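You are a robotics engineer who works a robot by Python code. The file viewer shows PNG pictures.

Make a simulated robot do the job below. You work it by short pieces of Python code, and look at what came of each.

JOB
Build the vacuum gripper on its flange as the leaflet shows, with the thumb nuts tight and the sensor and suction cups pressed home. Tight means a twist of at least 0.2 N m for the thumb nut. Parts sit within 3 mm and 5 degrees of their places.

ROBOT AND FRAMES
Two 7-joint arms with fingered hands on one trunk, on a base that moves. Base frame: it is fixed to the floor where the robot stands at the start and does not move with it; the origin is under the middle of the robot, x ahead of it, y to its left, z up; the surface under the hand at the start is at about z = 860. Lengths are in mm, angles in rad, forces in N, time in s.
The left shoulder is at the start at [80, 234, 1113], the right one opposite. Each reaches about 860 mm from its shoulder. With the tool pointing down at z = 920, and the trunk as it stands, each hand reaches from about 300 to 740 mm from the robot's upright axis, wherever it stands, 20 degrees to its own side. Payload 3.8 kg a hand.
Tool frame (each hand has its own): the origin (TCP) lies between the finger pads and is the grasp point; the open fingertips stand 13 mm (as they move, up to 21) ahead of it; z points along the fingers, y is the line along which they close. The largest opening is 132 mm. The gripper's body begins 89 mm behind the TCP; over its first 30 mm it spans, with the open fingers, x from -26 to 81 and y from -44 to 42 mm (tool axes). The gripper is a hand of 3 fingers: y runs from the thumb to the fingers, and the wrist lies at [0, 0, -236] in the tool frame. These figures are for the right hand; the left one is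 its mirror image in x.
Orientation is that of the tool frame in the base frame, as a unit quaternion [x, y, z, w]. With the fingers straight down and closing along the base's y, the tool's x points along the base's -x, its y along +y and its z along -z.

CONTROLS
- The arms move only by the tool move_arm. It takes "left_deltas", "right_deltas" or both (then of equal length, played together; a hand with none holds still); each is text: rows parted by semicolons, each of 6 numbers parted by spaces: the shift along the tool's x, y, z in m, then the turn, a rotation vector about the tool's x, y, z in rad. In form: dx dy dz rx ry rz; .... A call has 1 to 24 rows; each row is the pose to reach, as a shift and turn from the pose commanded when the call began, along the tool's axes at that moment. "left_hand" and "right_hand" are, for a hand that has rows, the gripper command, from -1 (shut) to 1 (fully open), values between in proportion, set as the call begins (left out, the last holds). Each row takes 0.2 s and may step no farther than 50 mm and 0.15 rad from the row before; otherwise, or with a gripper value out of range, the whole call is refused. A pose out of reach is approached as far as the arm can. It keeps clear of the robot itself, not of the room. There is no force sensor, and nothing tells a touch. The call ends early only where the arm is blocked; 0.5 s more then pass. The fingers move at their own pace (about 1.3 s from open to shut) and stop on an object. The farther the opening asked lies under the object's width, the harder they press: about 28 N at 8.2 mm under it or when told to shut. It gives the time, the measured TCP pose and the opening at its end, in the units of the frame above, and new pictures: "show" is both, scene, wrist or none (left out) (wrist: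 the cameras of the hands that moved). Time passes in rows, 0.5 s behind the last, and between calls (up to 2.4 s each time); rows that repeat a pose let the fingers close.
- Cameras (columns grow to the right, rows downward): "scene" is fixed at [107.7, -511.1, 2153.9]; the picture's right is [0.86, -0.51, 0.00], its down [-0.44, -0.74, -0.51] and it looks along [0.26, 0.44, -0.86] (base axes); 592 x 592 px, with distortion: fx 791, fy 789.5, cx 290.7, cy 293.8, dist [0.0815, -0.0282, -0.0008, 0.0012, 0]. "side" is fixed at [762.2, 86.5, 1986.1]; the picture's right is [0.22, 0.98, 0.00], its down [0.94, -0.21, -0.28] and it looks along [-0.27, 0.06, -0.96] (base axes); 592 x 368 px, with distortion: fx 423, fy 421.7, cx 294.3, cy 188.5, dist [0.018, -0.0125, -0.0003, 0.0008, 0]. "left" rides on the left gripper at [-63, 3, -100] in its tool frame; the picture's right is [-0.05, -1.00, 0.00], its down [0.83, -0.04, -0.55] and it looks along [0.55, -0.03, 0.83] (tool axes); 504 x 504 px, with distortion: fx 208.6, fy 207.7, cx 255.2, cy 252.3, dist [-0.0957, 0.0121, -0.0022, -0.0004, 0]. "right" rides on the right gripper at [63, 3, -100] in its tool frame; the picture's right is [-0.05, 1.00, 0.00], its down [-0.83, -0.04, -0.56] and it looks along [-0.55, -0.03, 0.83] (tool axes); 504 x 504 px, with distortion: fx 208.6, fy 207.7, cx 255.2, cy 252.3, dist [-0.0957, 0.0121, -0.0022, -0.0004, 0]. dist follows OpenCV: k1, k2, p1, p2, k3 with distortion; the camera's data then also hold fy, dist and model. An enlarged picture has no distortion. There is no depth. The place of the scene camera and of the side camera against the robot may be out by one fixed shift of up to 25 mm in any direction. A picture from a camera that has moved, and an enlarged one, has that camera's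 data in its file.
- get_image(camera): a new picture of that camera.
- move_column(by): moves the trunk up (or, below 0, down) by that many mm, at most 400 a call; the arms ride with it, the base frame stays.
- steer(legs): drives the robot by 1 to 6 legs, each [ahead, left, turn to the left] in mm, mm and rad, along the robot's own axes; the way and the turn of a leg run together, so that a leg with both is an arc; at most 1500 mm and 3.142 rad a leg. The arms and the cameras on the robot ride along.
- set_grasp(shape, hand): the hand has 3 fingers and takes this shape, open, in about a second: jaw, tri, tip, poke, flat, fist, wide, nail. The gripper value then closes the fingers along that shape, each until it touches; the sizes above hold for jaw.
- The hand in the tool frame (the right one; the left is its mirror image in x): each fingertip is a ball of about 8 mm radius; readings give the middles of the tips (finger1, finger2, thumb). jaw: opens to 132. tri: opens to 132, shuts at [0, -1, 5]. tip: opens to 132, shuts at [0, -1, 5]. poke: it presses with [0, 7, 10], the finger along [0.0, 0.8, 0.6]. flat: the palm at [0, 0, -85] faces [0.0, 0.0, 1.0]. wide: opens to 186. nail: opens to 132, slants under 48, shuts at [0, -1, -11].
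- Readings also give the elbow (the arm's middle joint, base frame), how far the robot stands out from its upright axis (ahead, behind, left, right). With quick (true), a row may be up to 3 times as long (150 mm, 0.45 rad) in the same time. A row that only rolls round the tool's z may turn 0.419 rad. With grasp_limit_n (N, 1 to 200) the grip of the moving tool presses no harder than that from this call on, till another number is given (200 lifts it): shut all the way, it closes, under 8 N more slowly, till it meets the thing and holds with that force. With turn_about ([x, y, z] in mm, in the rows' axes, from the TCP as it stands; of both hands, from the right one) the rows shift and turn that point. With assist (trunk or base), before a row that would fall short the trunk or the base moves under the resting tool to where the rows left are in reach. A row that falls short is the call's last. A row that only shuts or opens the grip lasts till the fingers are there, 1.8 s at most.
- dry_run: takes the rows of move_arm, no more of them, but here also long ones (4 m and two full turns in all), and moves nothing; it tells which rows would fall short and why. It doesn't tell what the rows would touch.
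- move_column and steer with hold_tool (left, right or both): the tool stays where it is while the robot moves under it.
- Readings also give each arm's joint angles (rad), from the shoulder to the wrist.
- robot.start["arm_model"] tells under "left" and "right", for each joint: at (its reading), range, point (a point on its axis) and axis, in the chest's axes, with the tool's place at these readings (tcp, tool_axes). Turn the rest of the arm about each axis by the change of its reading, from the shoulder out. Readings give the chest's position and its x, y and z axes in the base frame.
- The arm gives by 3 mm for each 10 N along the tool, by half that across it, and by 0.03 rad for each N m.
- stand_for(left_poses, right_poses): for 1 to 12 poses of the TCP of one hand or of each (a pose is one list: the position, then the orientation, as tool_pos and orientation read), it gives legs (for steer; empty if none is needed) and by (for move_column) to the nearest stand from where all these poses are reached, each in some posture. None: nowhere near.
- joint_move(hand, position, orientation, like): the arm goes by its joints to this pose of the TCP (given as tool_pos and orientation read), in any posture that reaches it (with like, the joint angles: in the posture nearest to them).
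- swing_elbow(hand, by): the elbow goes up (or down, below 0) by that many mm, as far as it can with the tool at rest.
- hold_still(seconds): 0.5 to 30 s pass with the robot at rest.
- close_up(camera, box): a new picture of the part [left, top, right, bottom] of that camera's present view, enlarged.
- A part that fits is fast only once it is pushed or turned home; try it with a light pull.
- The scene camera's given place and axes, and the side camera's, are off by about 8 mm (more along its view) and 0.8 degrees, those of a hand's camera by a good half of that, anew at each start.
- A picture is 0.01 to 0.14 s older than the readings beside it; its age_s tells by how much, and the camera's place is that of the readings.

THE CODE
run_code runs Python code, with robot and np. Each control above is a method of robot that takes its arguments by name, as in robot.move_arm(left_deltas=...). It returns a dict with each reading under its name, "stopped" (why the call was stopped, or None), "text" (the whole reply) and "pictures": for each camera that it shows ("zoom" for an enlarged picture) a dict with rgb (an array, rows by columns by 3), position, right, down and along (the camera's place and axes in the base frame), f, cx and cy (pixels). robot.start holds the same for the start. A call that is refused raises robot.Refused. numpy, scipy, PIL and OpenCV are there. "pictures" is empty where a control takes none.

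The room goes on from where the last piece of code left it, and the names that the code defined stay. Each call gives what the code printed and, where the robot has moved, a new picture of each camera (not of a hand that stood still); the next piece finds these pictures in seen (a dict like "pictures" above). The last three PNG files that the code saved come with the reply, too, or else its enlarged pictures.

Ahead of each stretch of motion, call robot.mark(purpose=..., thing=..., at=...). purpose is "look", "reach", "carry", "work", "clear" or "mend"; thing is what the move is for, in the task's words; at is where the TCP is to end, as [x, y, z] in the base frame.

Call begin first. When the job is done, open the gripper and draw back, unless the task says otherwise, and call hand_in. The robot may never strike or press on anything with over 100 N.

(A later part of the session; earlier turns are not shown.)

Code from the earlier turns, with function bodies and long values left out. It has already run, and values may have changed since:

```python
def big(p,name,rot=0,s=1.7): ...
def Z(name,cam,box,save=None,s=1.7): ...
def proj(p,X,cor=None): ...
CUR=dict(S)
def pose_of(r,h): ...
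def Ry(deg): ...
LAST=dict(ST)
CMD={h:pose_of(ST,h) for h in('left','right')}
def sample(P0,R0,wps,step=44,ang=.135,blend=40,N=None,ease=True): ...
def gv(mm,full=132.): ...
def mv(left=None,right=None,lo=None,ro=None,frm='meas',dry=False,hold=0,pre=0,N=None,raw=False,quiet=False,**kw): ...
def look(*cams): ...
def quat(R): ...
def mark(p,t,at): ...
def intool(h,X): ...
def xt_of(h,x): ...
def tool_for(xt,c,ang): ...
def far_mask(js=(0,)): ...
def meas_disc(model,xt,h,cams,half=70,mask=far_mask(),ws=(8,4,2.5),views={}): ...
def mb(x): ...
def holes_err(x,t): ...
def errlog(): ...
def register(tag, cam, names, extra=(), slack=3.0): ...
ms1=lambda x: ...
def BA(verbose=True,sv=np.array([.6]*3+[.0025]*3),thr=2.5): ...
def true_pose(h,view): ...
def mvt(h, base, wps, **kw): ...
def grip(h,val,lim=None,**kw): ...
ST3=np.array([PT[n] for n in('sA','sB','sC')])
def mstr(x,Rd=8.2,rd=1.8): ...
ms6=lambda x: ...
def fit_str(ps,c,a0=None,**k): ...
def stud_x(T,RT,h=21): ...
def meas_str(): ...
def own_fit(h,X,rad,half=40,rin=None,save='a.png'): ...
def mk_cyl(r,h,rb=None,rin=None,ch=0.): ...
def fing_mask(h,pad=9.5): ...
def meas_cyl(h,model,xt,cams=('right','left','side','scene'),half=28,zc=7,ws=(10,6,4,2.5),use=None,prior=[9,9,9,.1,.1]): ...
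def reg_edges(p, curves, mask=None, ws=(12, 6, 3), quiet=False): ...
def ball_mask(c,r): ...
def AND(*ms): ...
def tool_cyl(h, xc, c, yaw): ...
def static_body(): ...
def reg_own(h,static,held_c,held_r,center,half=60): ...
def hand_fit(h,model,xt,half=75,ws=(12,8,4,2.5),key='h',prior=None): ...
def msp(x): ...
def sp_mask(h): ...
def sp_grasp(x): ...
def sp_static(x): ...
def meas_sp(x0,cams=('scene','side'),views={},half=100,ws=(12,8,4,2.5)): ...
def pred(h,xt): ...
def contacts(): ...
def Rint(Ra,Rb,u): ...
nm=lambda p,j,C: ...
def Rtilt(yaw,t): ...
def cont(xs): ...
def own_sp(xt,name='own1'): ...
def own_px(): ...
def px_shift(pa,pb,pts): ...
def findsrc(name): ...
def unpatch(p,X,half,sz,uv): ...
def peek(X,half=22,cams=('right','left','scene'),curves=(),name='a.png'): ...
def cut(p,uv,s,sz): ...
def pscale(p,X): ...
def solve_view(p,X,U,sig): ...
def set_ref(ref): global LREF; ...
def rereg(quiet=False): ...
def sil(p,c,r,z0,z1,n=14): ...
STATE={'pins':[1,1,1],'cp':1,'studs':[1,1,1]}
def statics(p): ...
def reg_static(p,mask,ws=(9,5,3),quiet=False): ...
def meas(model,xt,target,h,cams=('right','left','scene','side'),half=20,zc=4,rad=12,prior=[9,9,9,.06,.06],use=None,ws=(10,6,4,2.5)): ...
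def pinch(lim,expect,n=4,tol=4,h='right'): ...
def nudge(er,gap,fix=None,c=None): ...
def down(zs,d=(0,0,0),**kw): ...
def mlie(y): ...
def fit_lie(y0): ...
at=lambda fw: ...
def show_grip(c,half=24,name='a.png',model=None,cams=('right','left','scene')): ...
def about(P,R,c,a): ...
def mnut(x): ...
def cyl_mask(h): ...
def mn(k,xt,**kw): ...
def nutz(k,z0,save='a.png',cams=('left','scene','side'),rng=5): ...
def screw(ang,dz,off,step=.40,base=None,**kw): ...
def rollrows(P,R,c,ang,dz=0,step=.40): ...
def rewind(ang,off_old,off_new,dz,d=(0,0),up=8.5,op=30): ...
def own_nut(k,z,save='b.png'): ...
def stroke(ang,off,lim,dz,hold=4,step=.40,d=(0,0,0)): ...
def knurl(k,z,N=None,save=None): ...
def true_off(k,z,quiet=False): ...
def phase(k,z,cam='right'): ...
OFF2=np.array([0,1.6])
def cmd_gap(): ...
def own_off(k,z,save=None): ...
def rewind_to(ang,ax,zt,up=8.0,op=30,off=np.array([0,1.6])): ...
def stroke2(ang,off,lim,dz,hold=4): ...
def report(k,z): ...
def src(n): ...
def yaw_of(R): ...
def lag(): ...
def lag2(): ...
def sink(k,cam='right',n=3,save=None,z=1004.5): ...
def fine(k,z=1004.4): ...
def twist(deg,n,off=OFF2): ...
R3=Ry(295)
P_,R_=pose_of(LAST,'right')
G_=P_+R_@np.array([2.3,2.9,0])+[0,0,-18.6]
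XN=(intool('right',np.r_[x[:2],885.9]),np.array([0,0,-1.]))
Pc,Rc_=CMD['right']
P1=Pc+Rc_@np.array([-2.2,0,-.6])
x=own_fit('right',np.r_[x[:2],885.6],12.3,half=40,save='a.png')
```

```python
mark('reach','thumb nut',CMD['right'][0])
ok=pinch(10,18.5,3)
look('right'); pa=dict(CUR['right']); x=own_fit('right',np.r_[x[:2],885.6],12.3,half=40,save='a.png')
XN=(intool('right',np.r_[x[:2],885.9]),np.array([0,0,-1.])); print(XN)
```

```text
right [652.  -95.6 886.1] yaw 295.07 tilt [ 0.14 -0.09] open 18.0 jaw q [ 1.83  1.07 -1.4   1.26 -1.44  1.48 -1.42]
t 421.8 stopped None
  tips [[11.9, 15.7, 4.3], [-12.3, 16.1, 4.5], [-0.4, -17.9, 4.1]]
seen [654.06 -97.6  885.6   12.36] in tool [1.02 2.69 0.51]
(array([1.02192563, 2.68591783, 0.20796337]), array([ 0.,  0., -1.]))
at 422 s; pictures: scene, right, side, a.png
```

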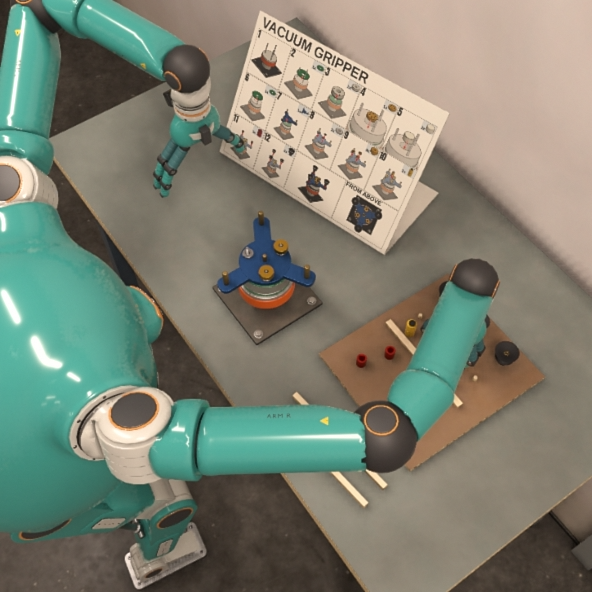

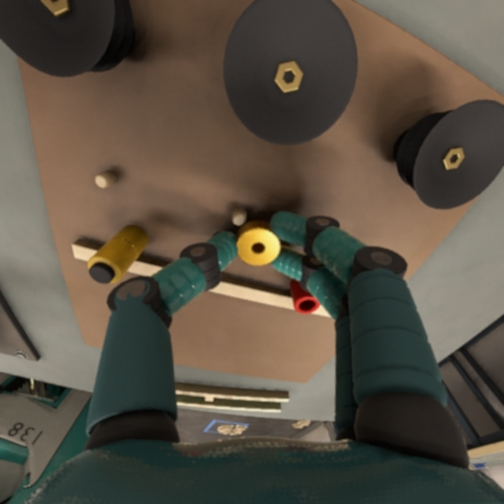

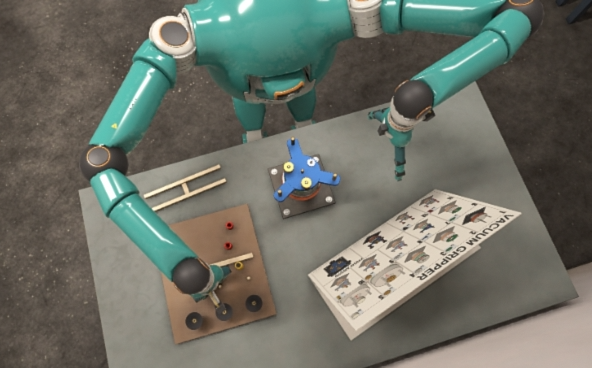

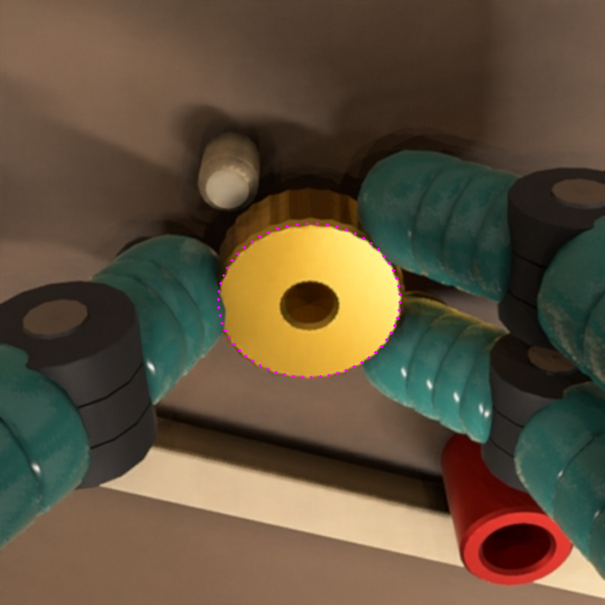

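```python
XN=(np.array([.6,1.8,.3]),np.array([0,0,-1.]))
Pc,Rc_=CMD['right']; HB=tool_cyl('right',XN,ST3[1]+[0,0,16+9],365)
mark('carry','thumb nut',HB[0])
p_=[(Pc+[0,0,z],Rc_) for z in(2,6,13)]
p_+=sample(Pc+[0,0,13],Rc_,[(Pc+[-5,0,50],Ry(299)),(np.array([510,5,995.]),Ry(340))],step=15.5,ang=.08,blend=22)
print(len(p_))
mv(right=p_,frm='cmd',raw=True); print(LAST['right_fingertips'])
look('right'); big(Z('w_e','right',[205,190,315,300]),'b.png',0,1.2)
```

```text
19
right [512.6   4.6 992.9] yaw 340.21 tilt [0.09 0.07] open 17.4 jaw q [ 1.99  1.19 -1.26  1.88 -1.31  1.64 -1.64]
t 426.1 stopped None
[[12.2, 15.0, 5.1], [-11.8, 15.2, 6.6], [-0.4, -17.9, 4.1]]
at 426 s; pictures: scene, right, side, b.png
```

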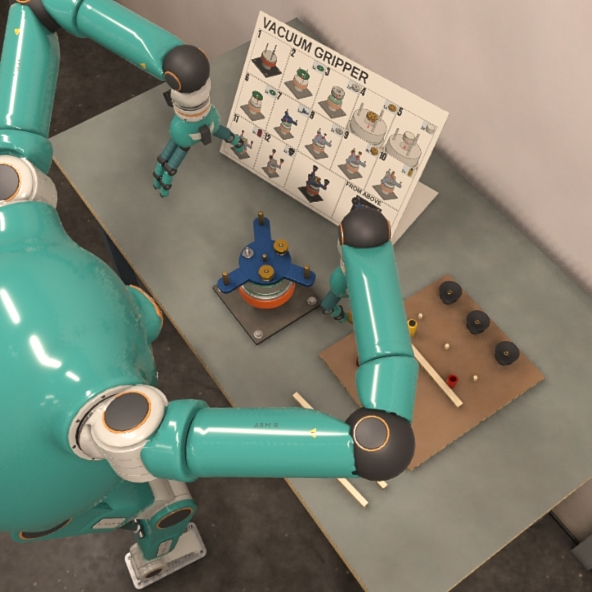

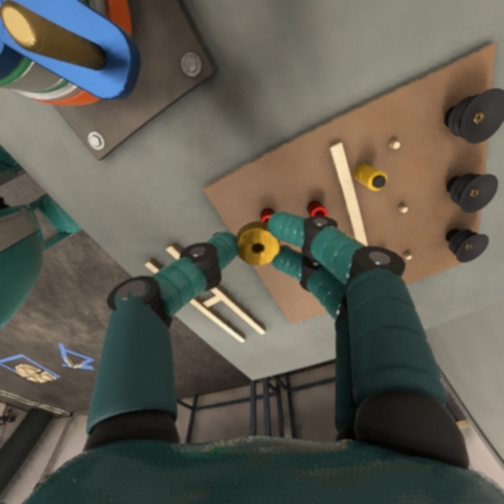

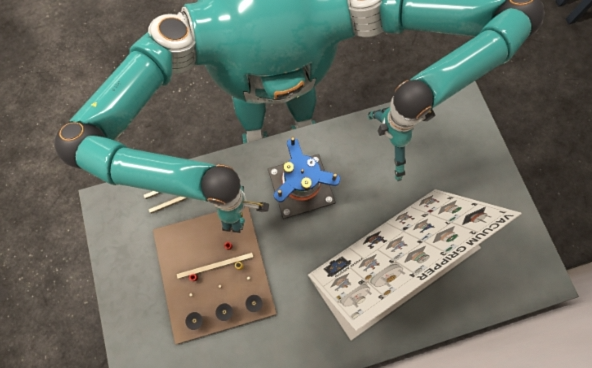

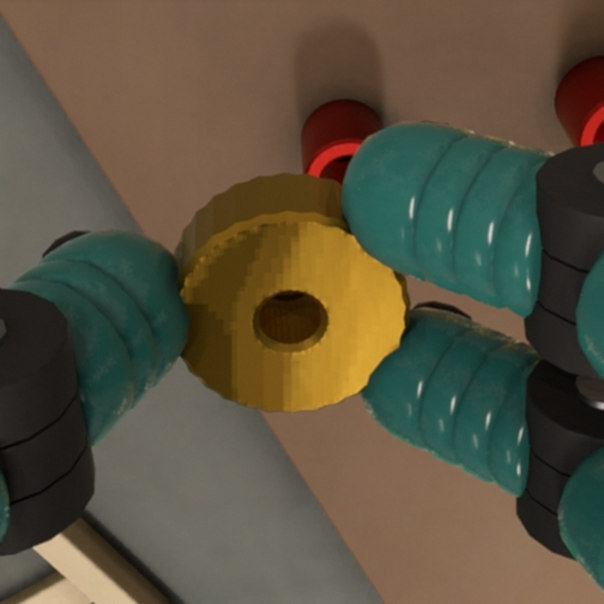

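```python
Pc,Rc_=CMD['right']
p_=sample(Pc,Rc_,[(np.array([455,70,1040.]),Ry(352)),(HB[0]+[3,-22,10],Ry(364)),HB],step=15.5,ang=.08,blend=25)
print(len(p_)); print(np.array([p[0] for p in p_]).round(0))
mv(right=p_,frm='cmd',raw=True)
x,er,XN2=mn(1,XN)
```

```text
17
[[ 505.   11.  999.]
 [ 496.   21. 1006.]
 [ 488.   31. 1013.]
 [ 479.   41. 1020.]
 [ 471.   51. 1027.]
 [ 462.   62. 1033.]
 [ 455.   74. 1038.]
 [ 449.   88. 1040.]
 [ 445.  102. 1040.]
 [ 440.  117. 1040.]
 [ 436.  131. 1040.]
 [ 431.  145. 1040.]
 [ 427.  159. 1040.]
 [ 423.  174. 1039.]
 [ 419.  188. 1036.]
 [ 418.  199. 1032.]
 [ 417.  204. 1029.]]
right [ 418.2  203.1 1027.4] yaw 4.78 tilt [ 0.33 -0.15] open 17.2 jaw q [ 2.18  0.67 -1.22  1.83 -1.24  1.64 -1.55]
t 430.0 stopped None
  left view: n 21 shift [0. 0.] res 0.14
  own view: n 42 [-1.12  1.19  0.26] [0.37 0.02 0.34]
   n 204 med 0.37 [ 420.45  202.43 1026.24] tilt [-2.7  2. ] in tool [-0.9  2.2  1.2]
bottom - target [ 1.36 -3.3   6.12]
at 430 s; pictures: scene, right, side, a.png
```

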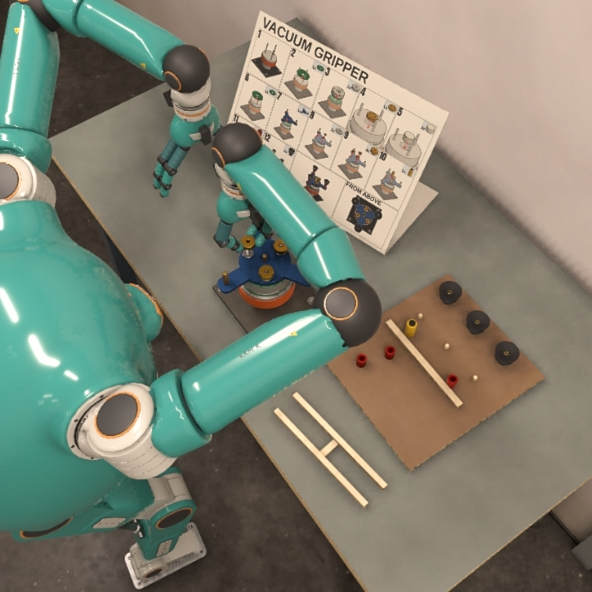

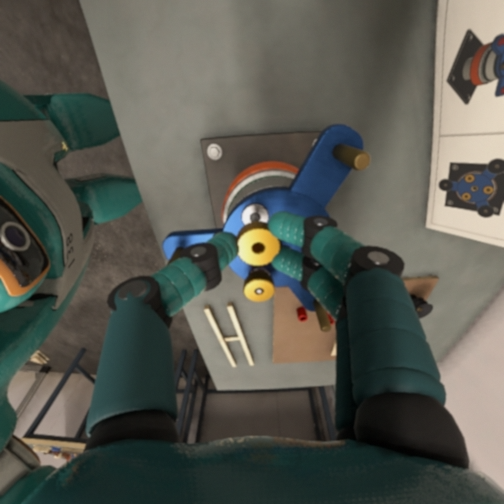

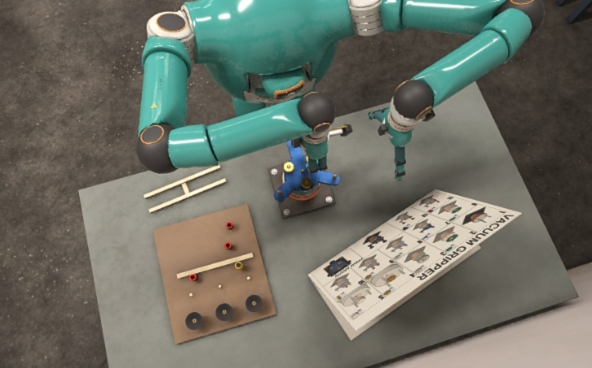

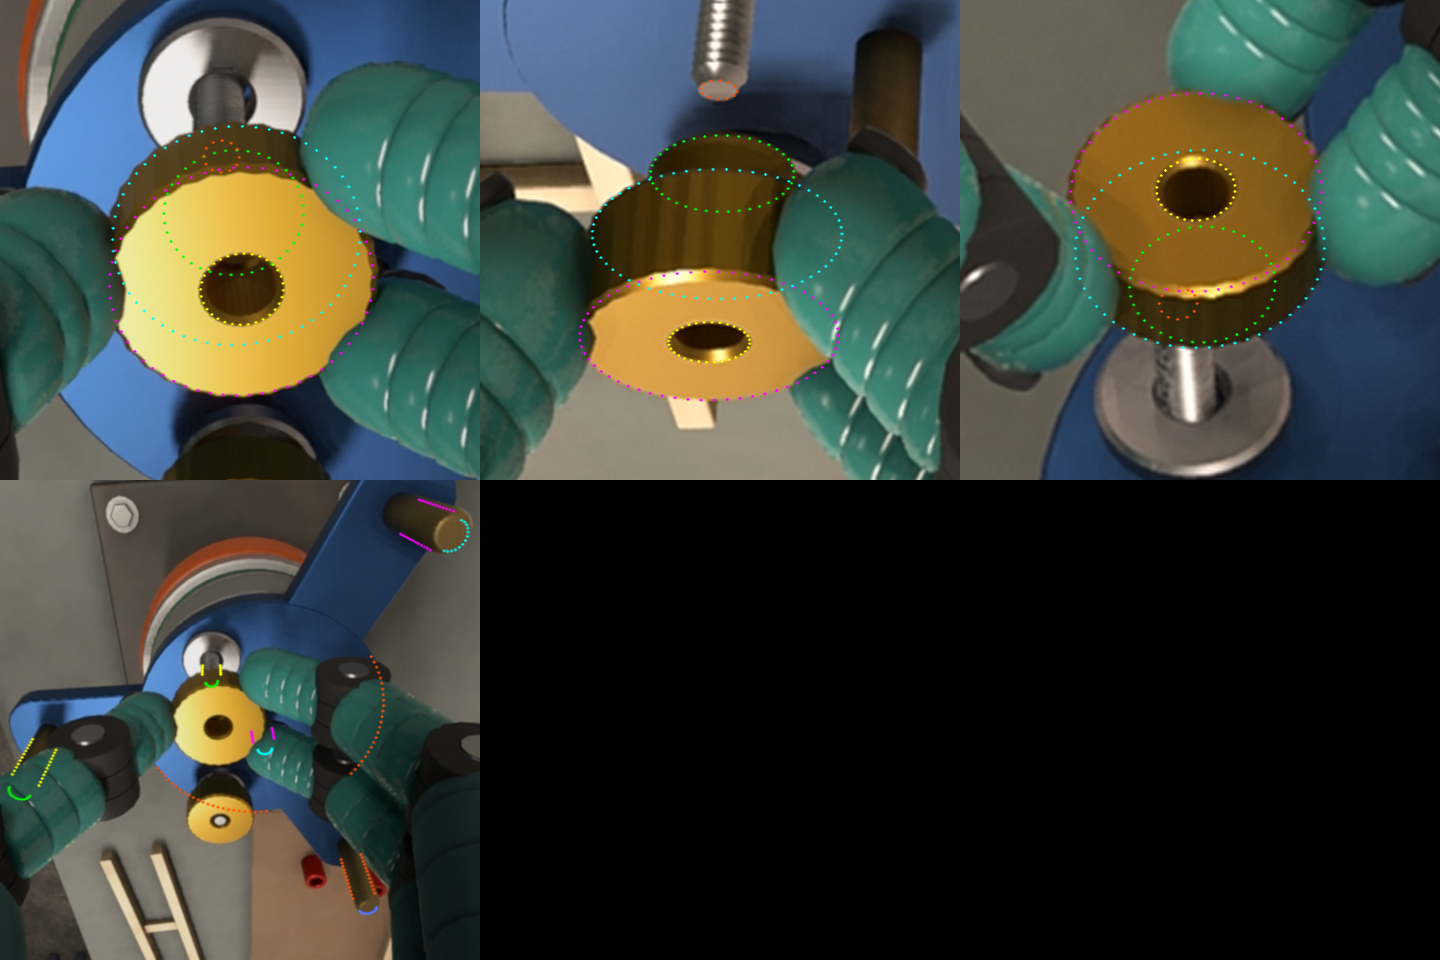

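```python
b_=ST3[1]+er
nudge(er*[.9,.9,1],2.4,fix=x[3:5]*.9,c=b_)
x,er,XN2=mn(1,XN2)
```

```text
right [ 416.7  207.  1023.7] yaw 4.74 tilt [1.84 2.51] open 17.2 jaw q [ 2.17  0.69 -1.22  1.88 -1.28  1.6  -1.53]
t 430.7 stopped None
  left view: n 22 shift [ 0.1 -0.1] res 0.15
  own view: n 48 [-0.96  0.83 -0.28] [0.27 0.02 0.27]
   n 191 med 0.4 [ 418.9   204.96 1022.81] tilt [-0.1  0.6] in tool [-2.2  2.   0.9]
bottom - target [ 0.22 -0.04  2.66]
at 431 s; pictures: scene, right, side, a.png
```

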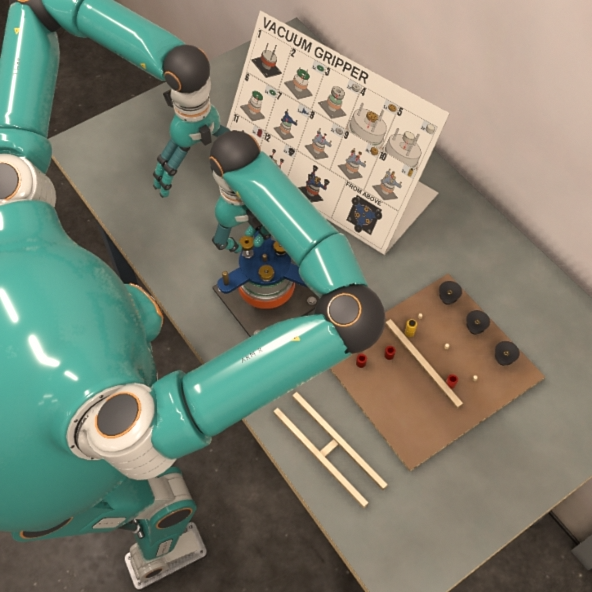

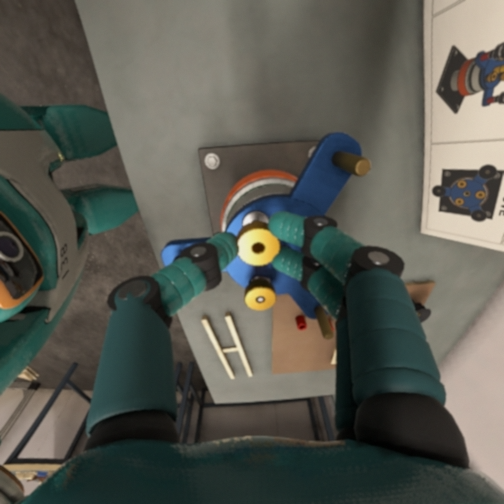

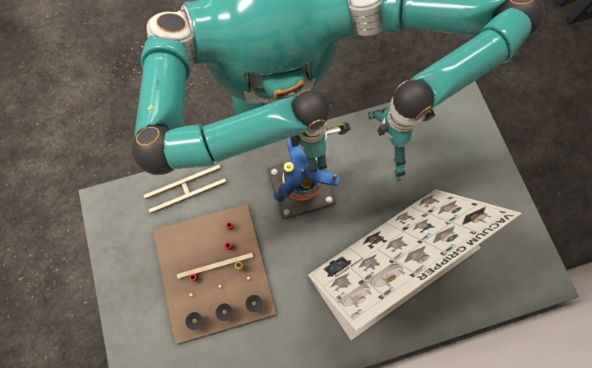

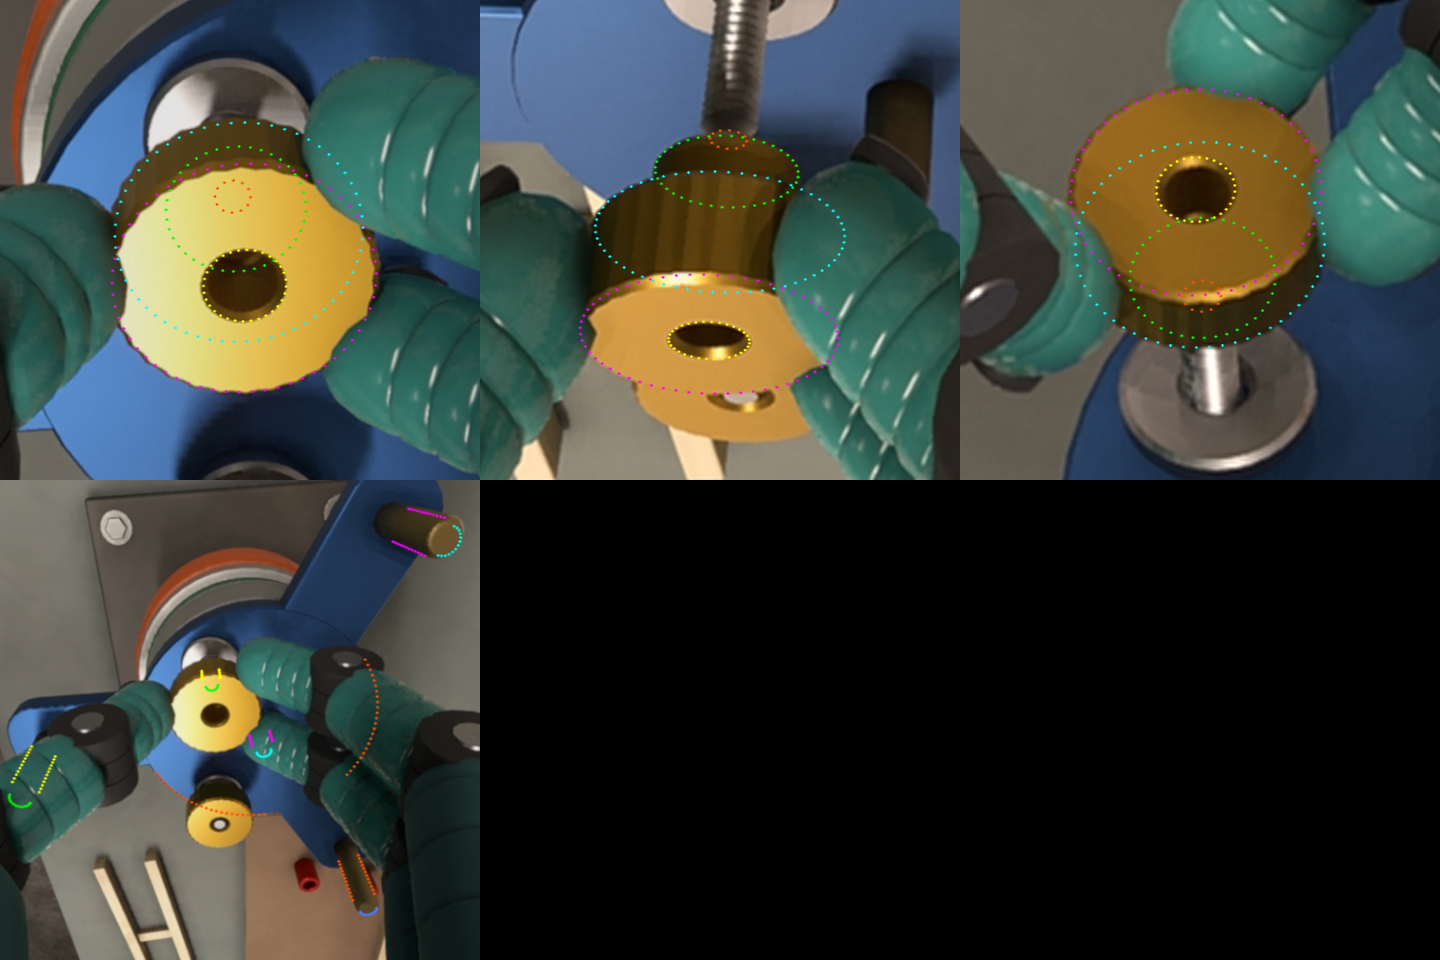

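```python
print(cmd_gap().round(1))
mark('carry','thumb nut',np.r_[CMD['right'][0][:2],1009])
down([2,4,6.5,9.5,12.2,14.0],d=(0,0,0))
x=nutz(1,1009,save='a.png'); print(cmd_gap().round(1),CMD['right'][0].round(1)); own_off(1,x[2])
```

```text
[ 0.2 -0.8 -0.2]
right [ 416.3  206.6 1008.8] yaw 4.74 tilt [1.76 2.42] open 17.2 jaw q [ 2.15  0.69 -1.23  1.9  -1.31  1.58 -1.52]
t 432.2 stopped None
  tips [[12.2, 15.0, 5.1], [-12.2, 16.2, 5.0], [-0.4, -17.9, 4.1]]
  nut 1 top 1008.31 xy off [-0.1  -0.15] tilt [-1.3  0. ]
[ 0.5 -0.4  0.8] [ 416.4  205.4 1009.7]
  nut in tool [0.81 2.16 0.59]
at 432 s; pictures: scene, right, side, a.png
```

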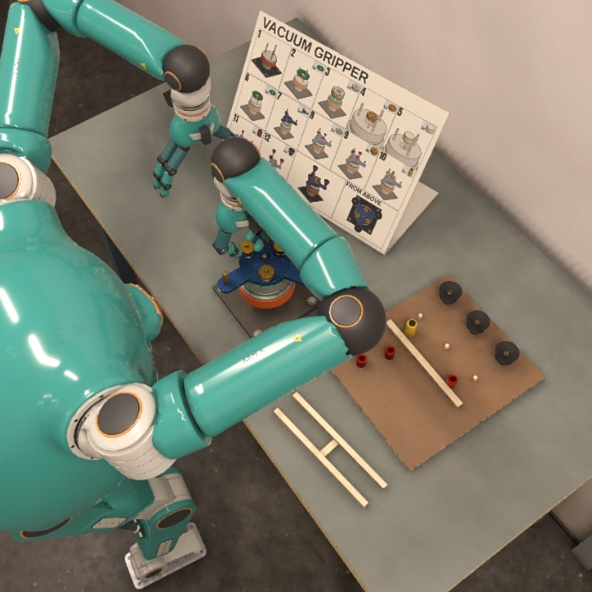

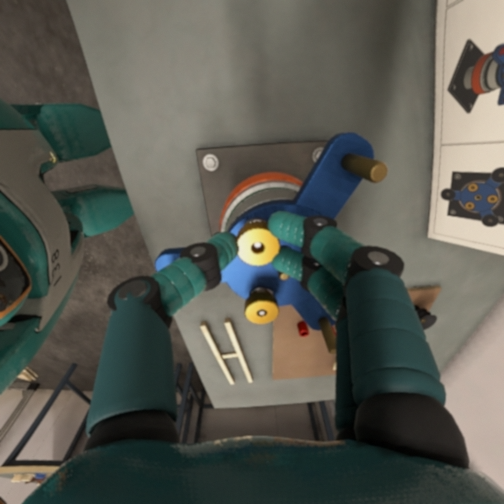

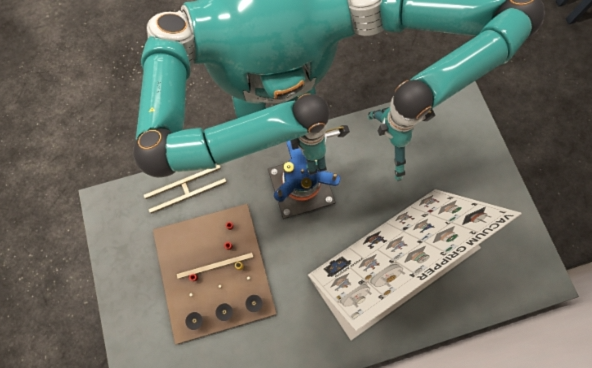

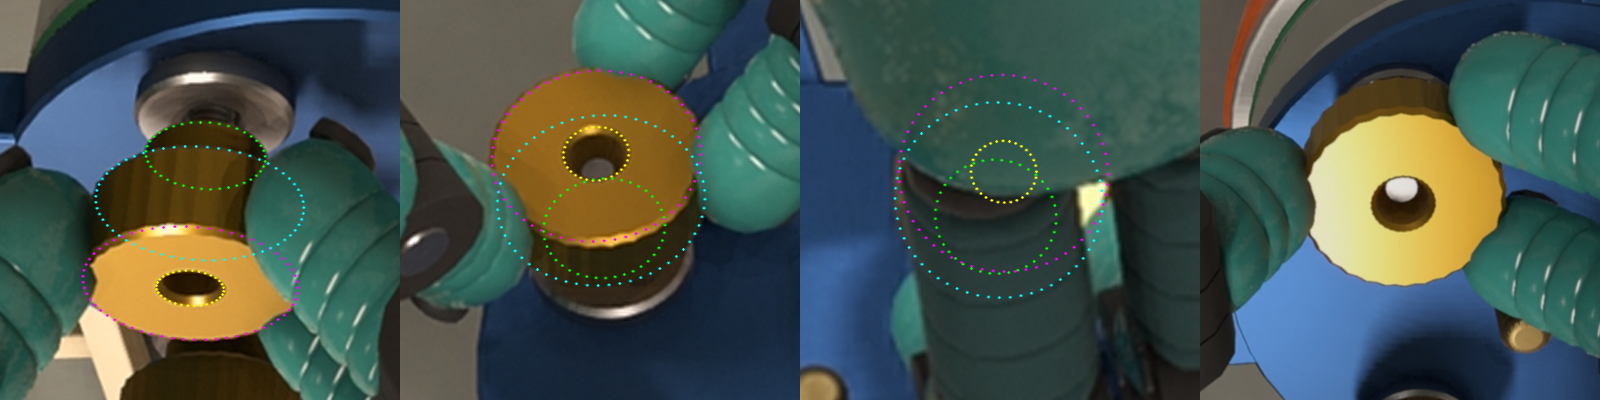

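```python
STATE['studs']=[0,0,0]
AX=np.array([418.2,205.4]); off=np.array([0,1.7])
Pc,Rc_=CMD['right']; R1=Ry(364.7-10)
P1=np.r_[AX,1009.0]-R1@np.r_[off,0]
mark('work','thumb nut',np.r_[AX,1005])
p_=sample(Pc,Rc_,[(P1,R1)],N=2)+rollrows(P1,R1,np.r_[AX,1009.],-np.radians(354.7-112),-.8)
mv(right=p_,frm='cmd',raw=True,grasp_limit_n=10); print(LAST['right_fingertips'])
zn,ph=report(1,1007.6)
```

```text
right [ 418.2  204.1 1008.2] yaw 112.01 tilt [-0.47  0.02] open 18.0 jaw q [ 2.67  0.68 -1.87  1.85 -0.86  1.14  2.6 ]
t 435.4 stopped None
[[12.1, 16.0, 4.9], [-12.6, 17.0, 5.2], [-0.4, -17.9, 4.1]]
  nut 1 top 1007.47 xy off [ 0.06 -0.13] tilt [-0.1 -0.8]
  knurl right amp 0.079 n 30 phase 0.4 deg pts 192
  knurl scene amp 0.057 n 30 phase 10.9 deg pts 163
  nut in tool [-1.33  2.12  0.73]
  cmd-meas [ 0.8  0.5 -0.1]
at 435 s; pictures: scene, right, side, a.png, b.png
```

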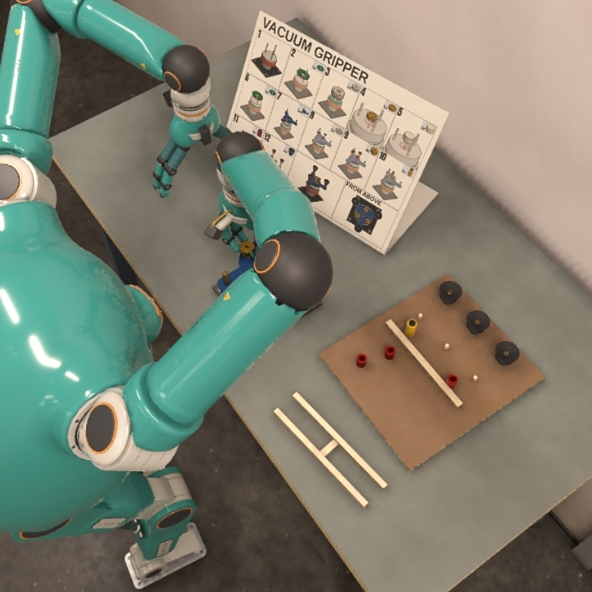

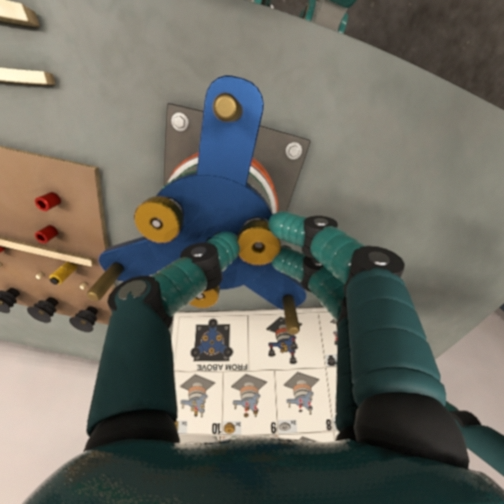

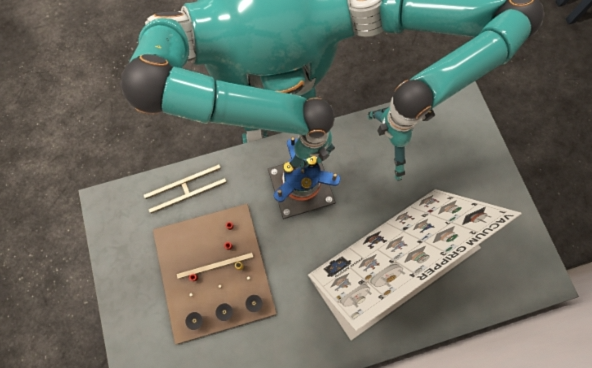

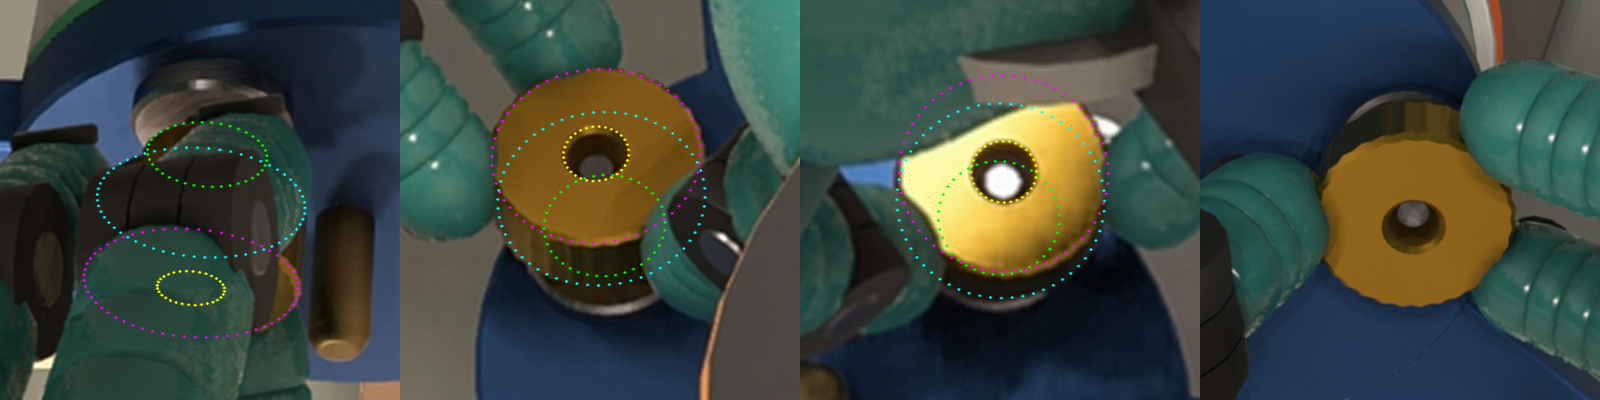

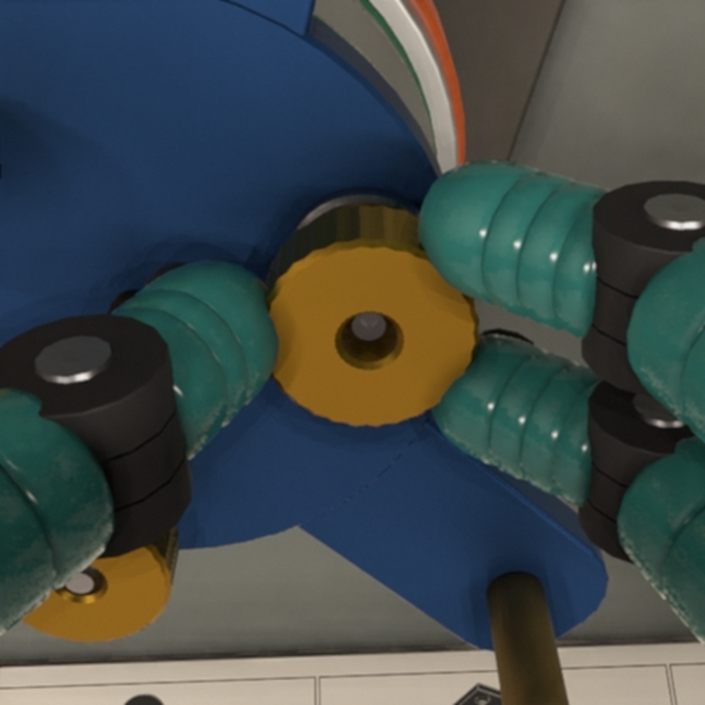

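```python
rewind_to(np.radians(431-112),AX,zn+1.0,op=27); t=own_off(1,zn)
if np.hypot(t[0],t[1]-2)<3.2:
    stroke(np.radians(431-152),OFF2,10,-.7,hold=3); zn,ph=report(1,zn-.8); sink(1,'right',1,z=zn)
```

```text
right [ 417.6  204.8 1007.7] yaw 71.13 tilt [-0.21  0.15] open 28.2 jaw q [ 2.09  0.64 -1.14  1.85 -1.32  1.71 -2.67]
t 440.3 stopped None
  nut in tool [-0.3   2.48  0.23]
right [ 419.7  204.8 1007. ] yaw 152.01 tilt [-0.41  0.02] open 18.8 jaw q [ 2.54  0.7  -1.71  1.85 -0.99  1.25  2.  ]
t 444.6 stopped None
  tips [[12.3, 15.4, 4.9], [-11.9, 15.2, 5.4], [-0.1, -18.2, 2.9]]
  nut 1 top 1006.82 xy off [-0.05 -0.22] tilt [-1.4 -0.4]
  knurl right amp 0.082 n 30 phase 11.4 deg pts 175
  knurl scene amp 0.067 n 30 phase 0.6 deg pts 63
  nut in tool [0.27 0.73 0.18]
  cmd-meas [0.  0.7 0.7]
  sink 1 right [1006.62] radii [1.94 3.85]
at 445 s; pictures: scene, right, side, a.png, b.png
```

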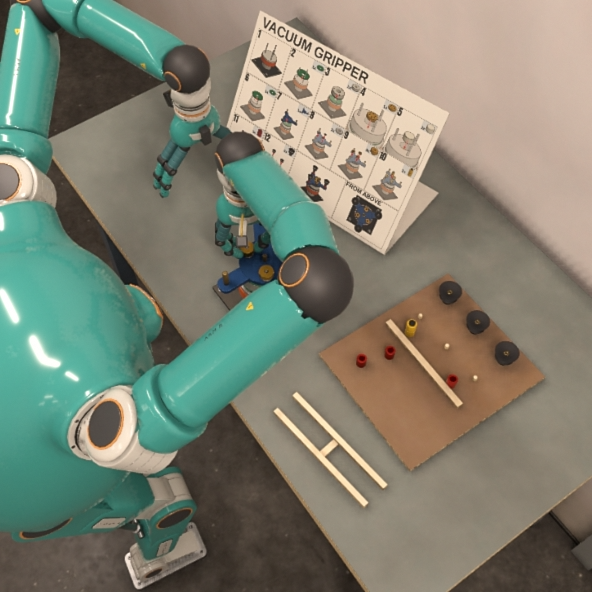

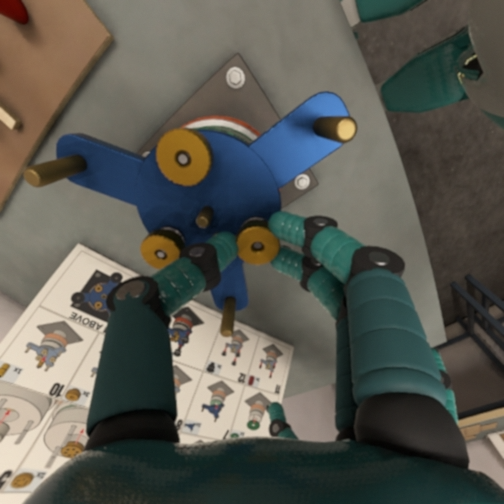

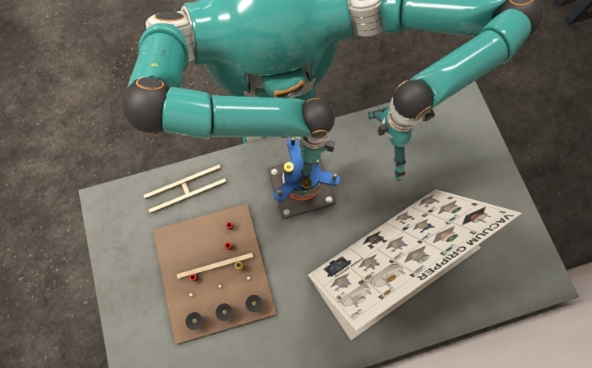

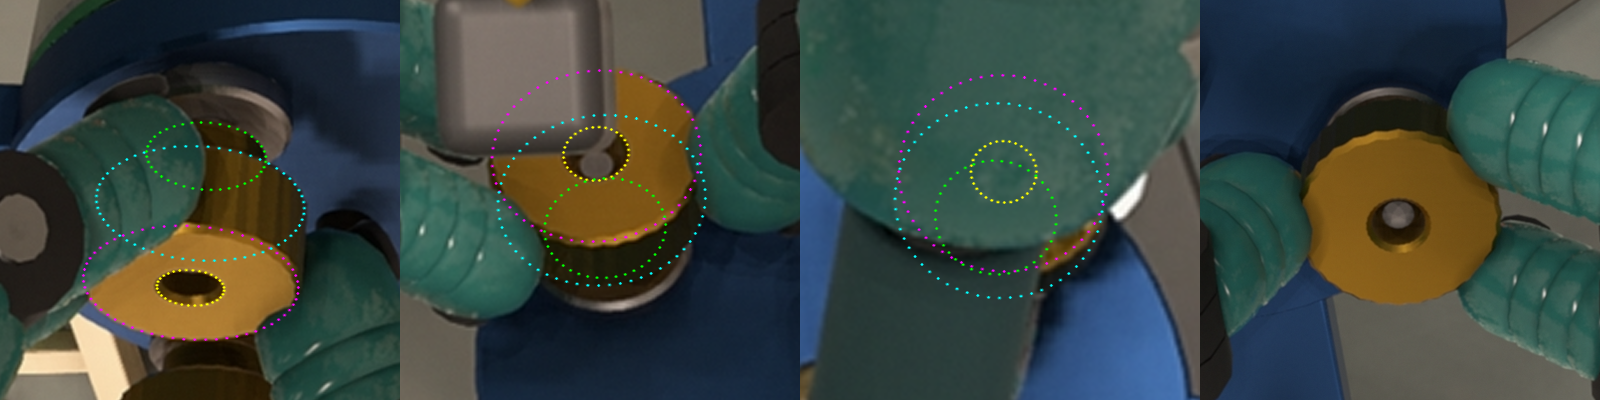

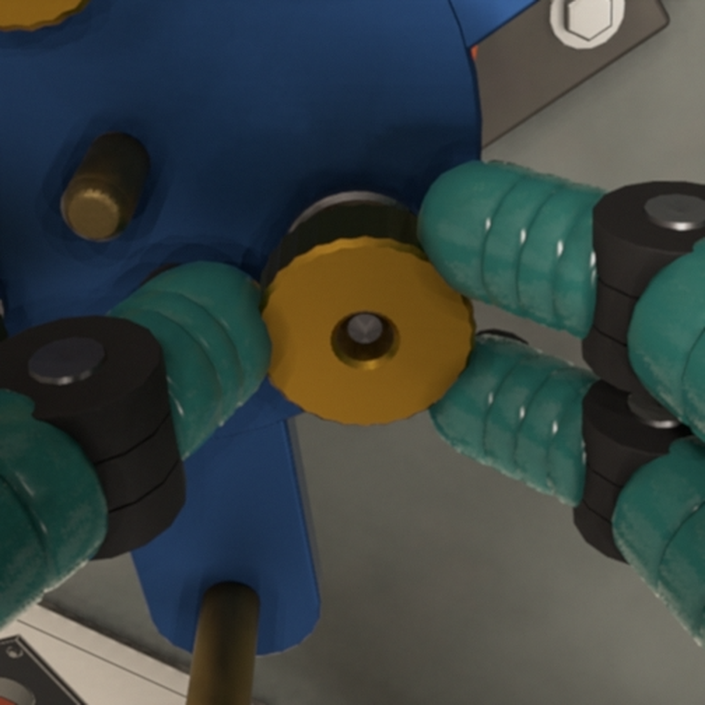

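```python
for i in range(2):
    rewind_to(np.radians(431-152),AX,zn+1.2,op=29); t=own_off(1,zn)
    if np.hypot(t[0],t[1]-2)>3.2: print('off centre'); break
    stroke(np.radians(431-152),OFF2,12,-.7,hold=3); print('lag',lag()); zn,ph=report(1,zn-.78); sink(1,'right',1,z=zn)
```

```text
right [ 418.3  204.4 1007.3] yaw 71.24 tilt [-0.13 -0.09] open 29.5 jaw q [ 2.06  0.62 -1.11  1.85 -1.34  1.74 -2.67]
t 449.1 stopped None
  nut in tool [1.09 2.39 0.47]
right [ 419.8  204.8 1007.3] yaw 152.26 tilt [-0.35 -0.08] open 19.1 jaw q [ 2.51  0.71 -1.66  1.85 -1.01  1.29  2.01]
t 453.2 stopped None
  tips [[12.2, 15.2, 4.7], [-11.9, 17.2, 4.9], [0.2, -18.3, 4.2]]
lag 0.26
  nut 1 top 1006.15 xy off [ 0.01 -0.19] tilt [-1.7 -0.2]
  knurl right amp 0.087 n 30 phase 4.9 deg pts 186
  knurl scene amp 0.120 n 30 phase 3.6 deg pts 64
  nut in tool [0.18 2.25 1.16]
  cmd-meas [ 0.1  0.8 -0.4]
  sink 1 right [1005.92] radii [1.91 3.7 ]
right [ 417.8  204.4 1006.8] yaw 71.13 tilt [0. 0.] open 29.0 jaw q [ 2.05  0.62 -1.1   1.85 -1.35  1.75 -2.67]
t 457.9 stopped None
  nut in tool [0.12 2.15 0.65]
right [ 419.9  204.6 1006.9] yaw 151.85 tilt [-0.16  0.04] open 17.6 jaw q [ 2.48  0.71 -1.63  1.85 -1.04  1.31  2.04]
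t 462.3 stopped None
  tips [[12.2, 16.2, 5.2], [-12.4, 14.3, 4.8], [-0.5, -18.0, 4.0]]
lag -0.15
  nut 1 top 1005.47 xy off [-0.05 -0.18] tilt [-1.4 -0.4]
  knurl right amp 0.079 n 30 phase 1.2 deg pts 137
  knurl scene amp 0.039 n 30 phase 1.6 deg pts 70
  nut in tool [0.13 1.78 1.44]
  cmd-meas [-0.3  0.6 -0.9]
  sink 1 right [1005.25] radii [2.02 4.06]
at 462 s; pictures: scene, side, a.png, b.png
```

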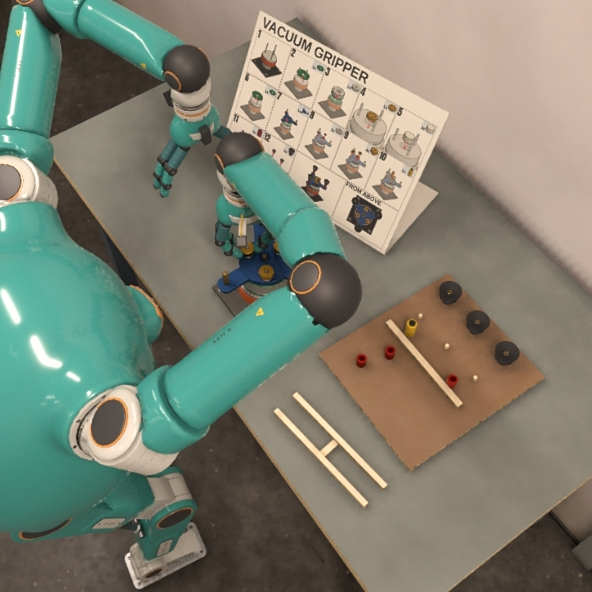

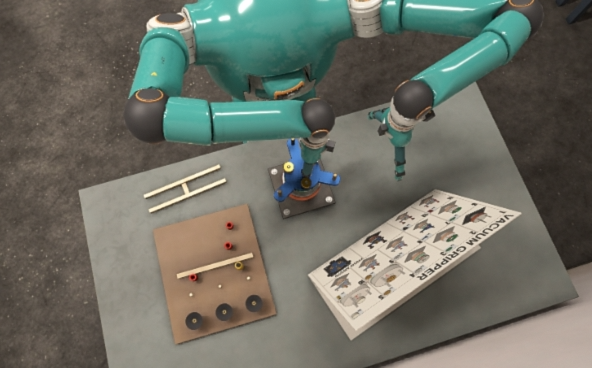

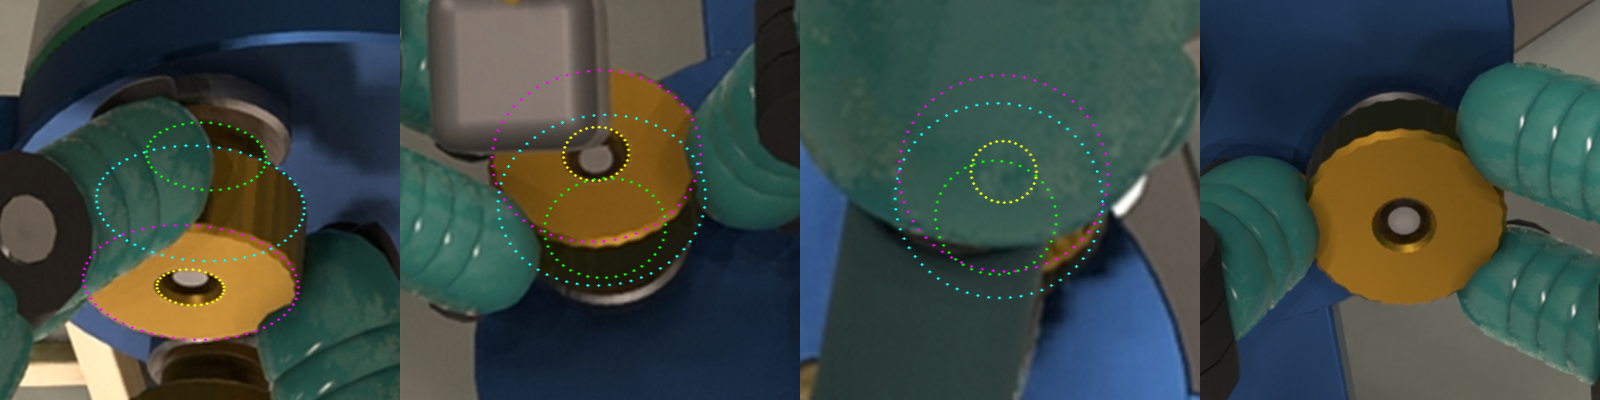

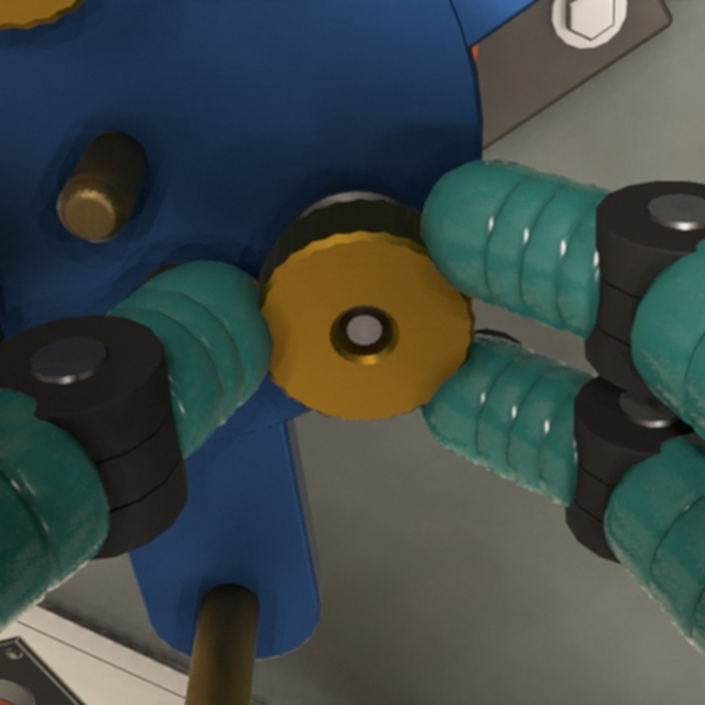

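```python
rewind_to(np.radians(431-152),AX,zn+.9,op=29); t=own_off(1,zn); sink(1,'right',1,z=zn)
if np.hypot(t[0],t[1]-2)<3.0:
    stroke(np.radians(431-152),OFF2,24,-.7,hold=4); print('lag',lag()); zn,ph=report(1,zn-.7); sink(1,'right',1,z=zn)
```

```text
right [ 417.7  204.8 1005.6] yaw 71.11 tilt [-0.21  0.15] open 28.2 jaw q [ 2.04  0.61 -1.08  1.85 -1.35  1.76 -2.66]
t 467.1 stopped None
  nut in tool [0.31 2.43 0.13]
  sink 1 right [1005.22] radii [2.01 4.02]
right [ 419.8  204.5 1004.8] yaw 151.85 tilt [-0.31  0.08] open 16.5 jaw q [ 2.46  0.71 -1.6   1.85 -1.06  1.33  2.05]
t 471.5 stopped None
  tips [[11.9, 13.2, 4.7], [-11.7, 12.7, 3.9], [0.3, -15.4, 3.0]]
lag -0.15
  nut 1 top 1004.63 xy off [ 0.01 -0.15] tilt [-1.5 -0.3]
  knurl right amp 0.076 n 30 phase 0.6 deg pts 94
  knurl scene amp 0.027 n 30 phase 10.1 deg pts 38
  nut in tool [-0.13  1.08  0.17]
  cmd-meas [0.1 1.  0.4]
  sink 1 right [1004.48] radii [2.02 4.04]
at 472 s; pictures: scene, side, a.png, b.png
```

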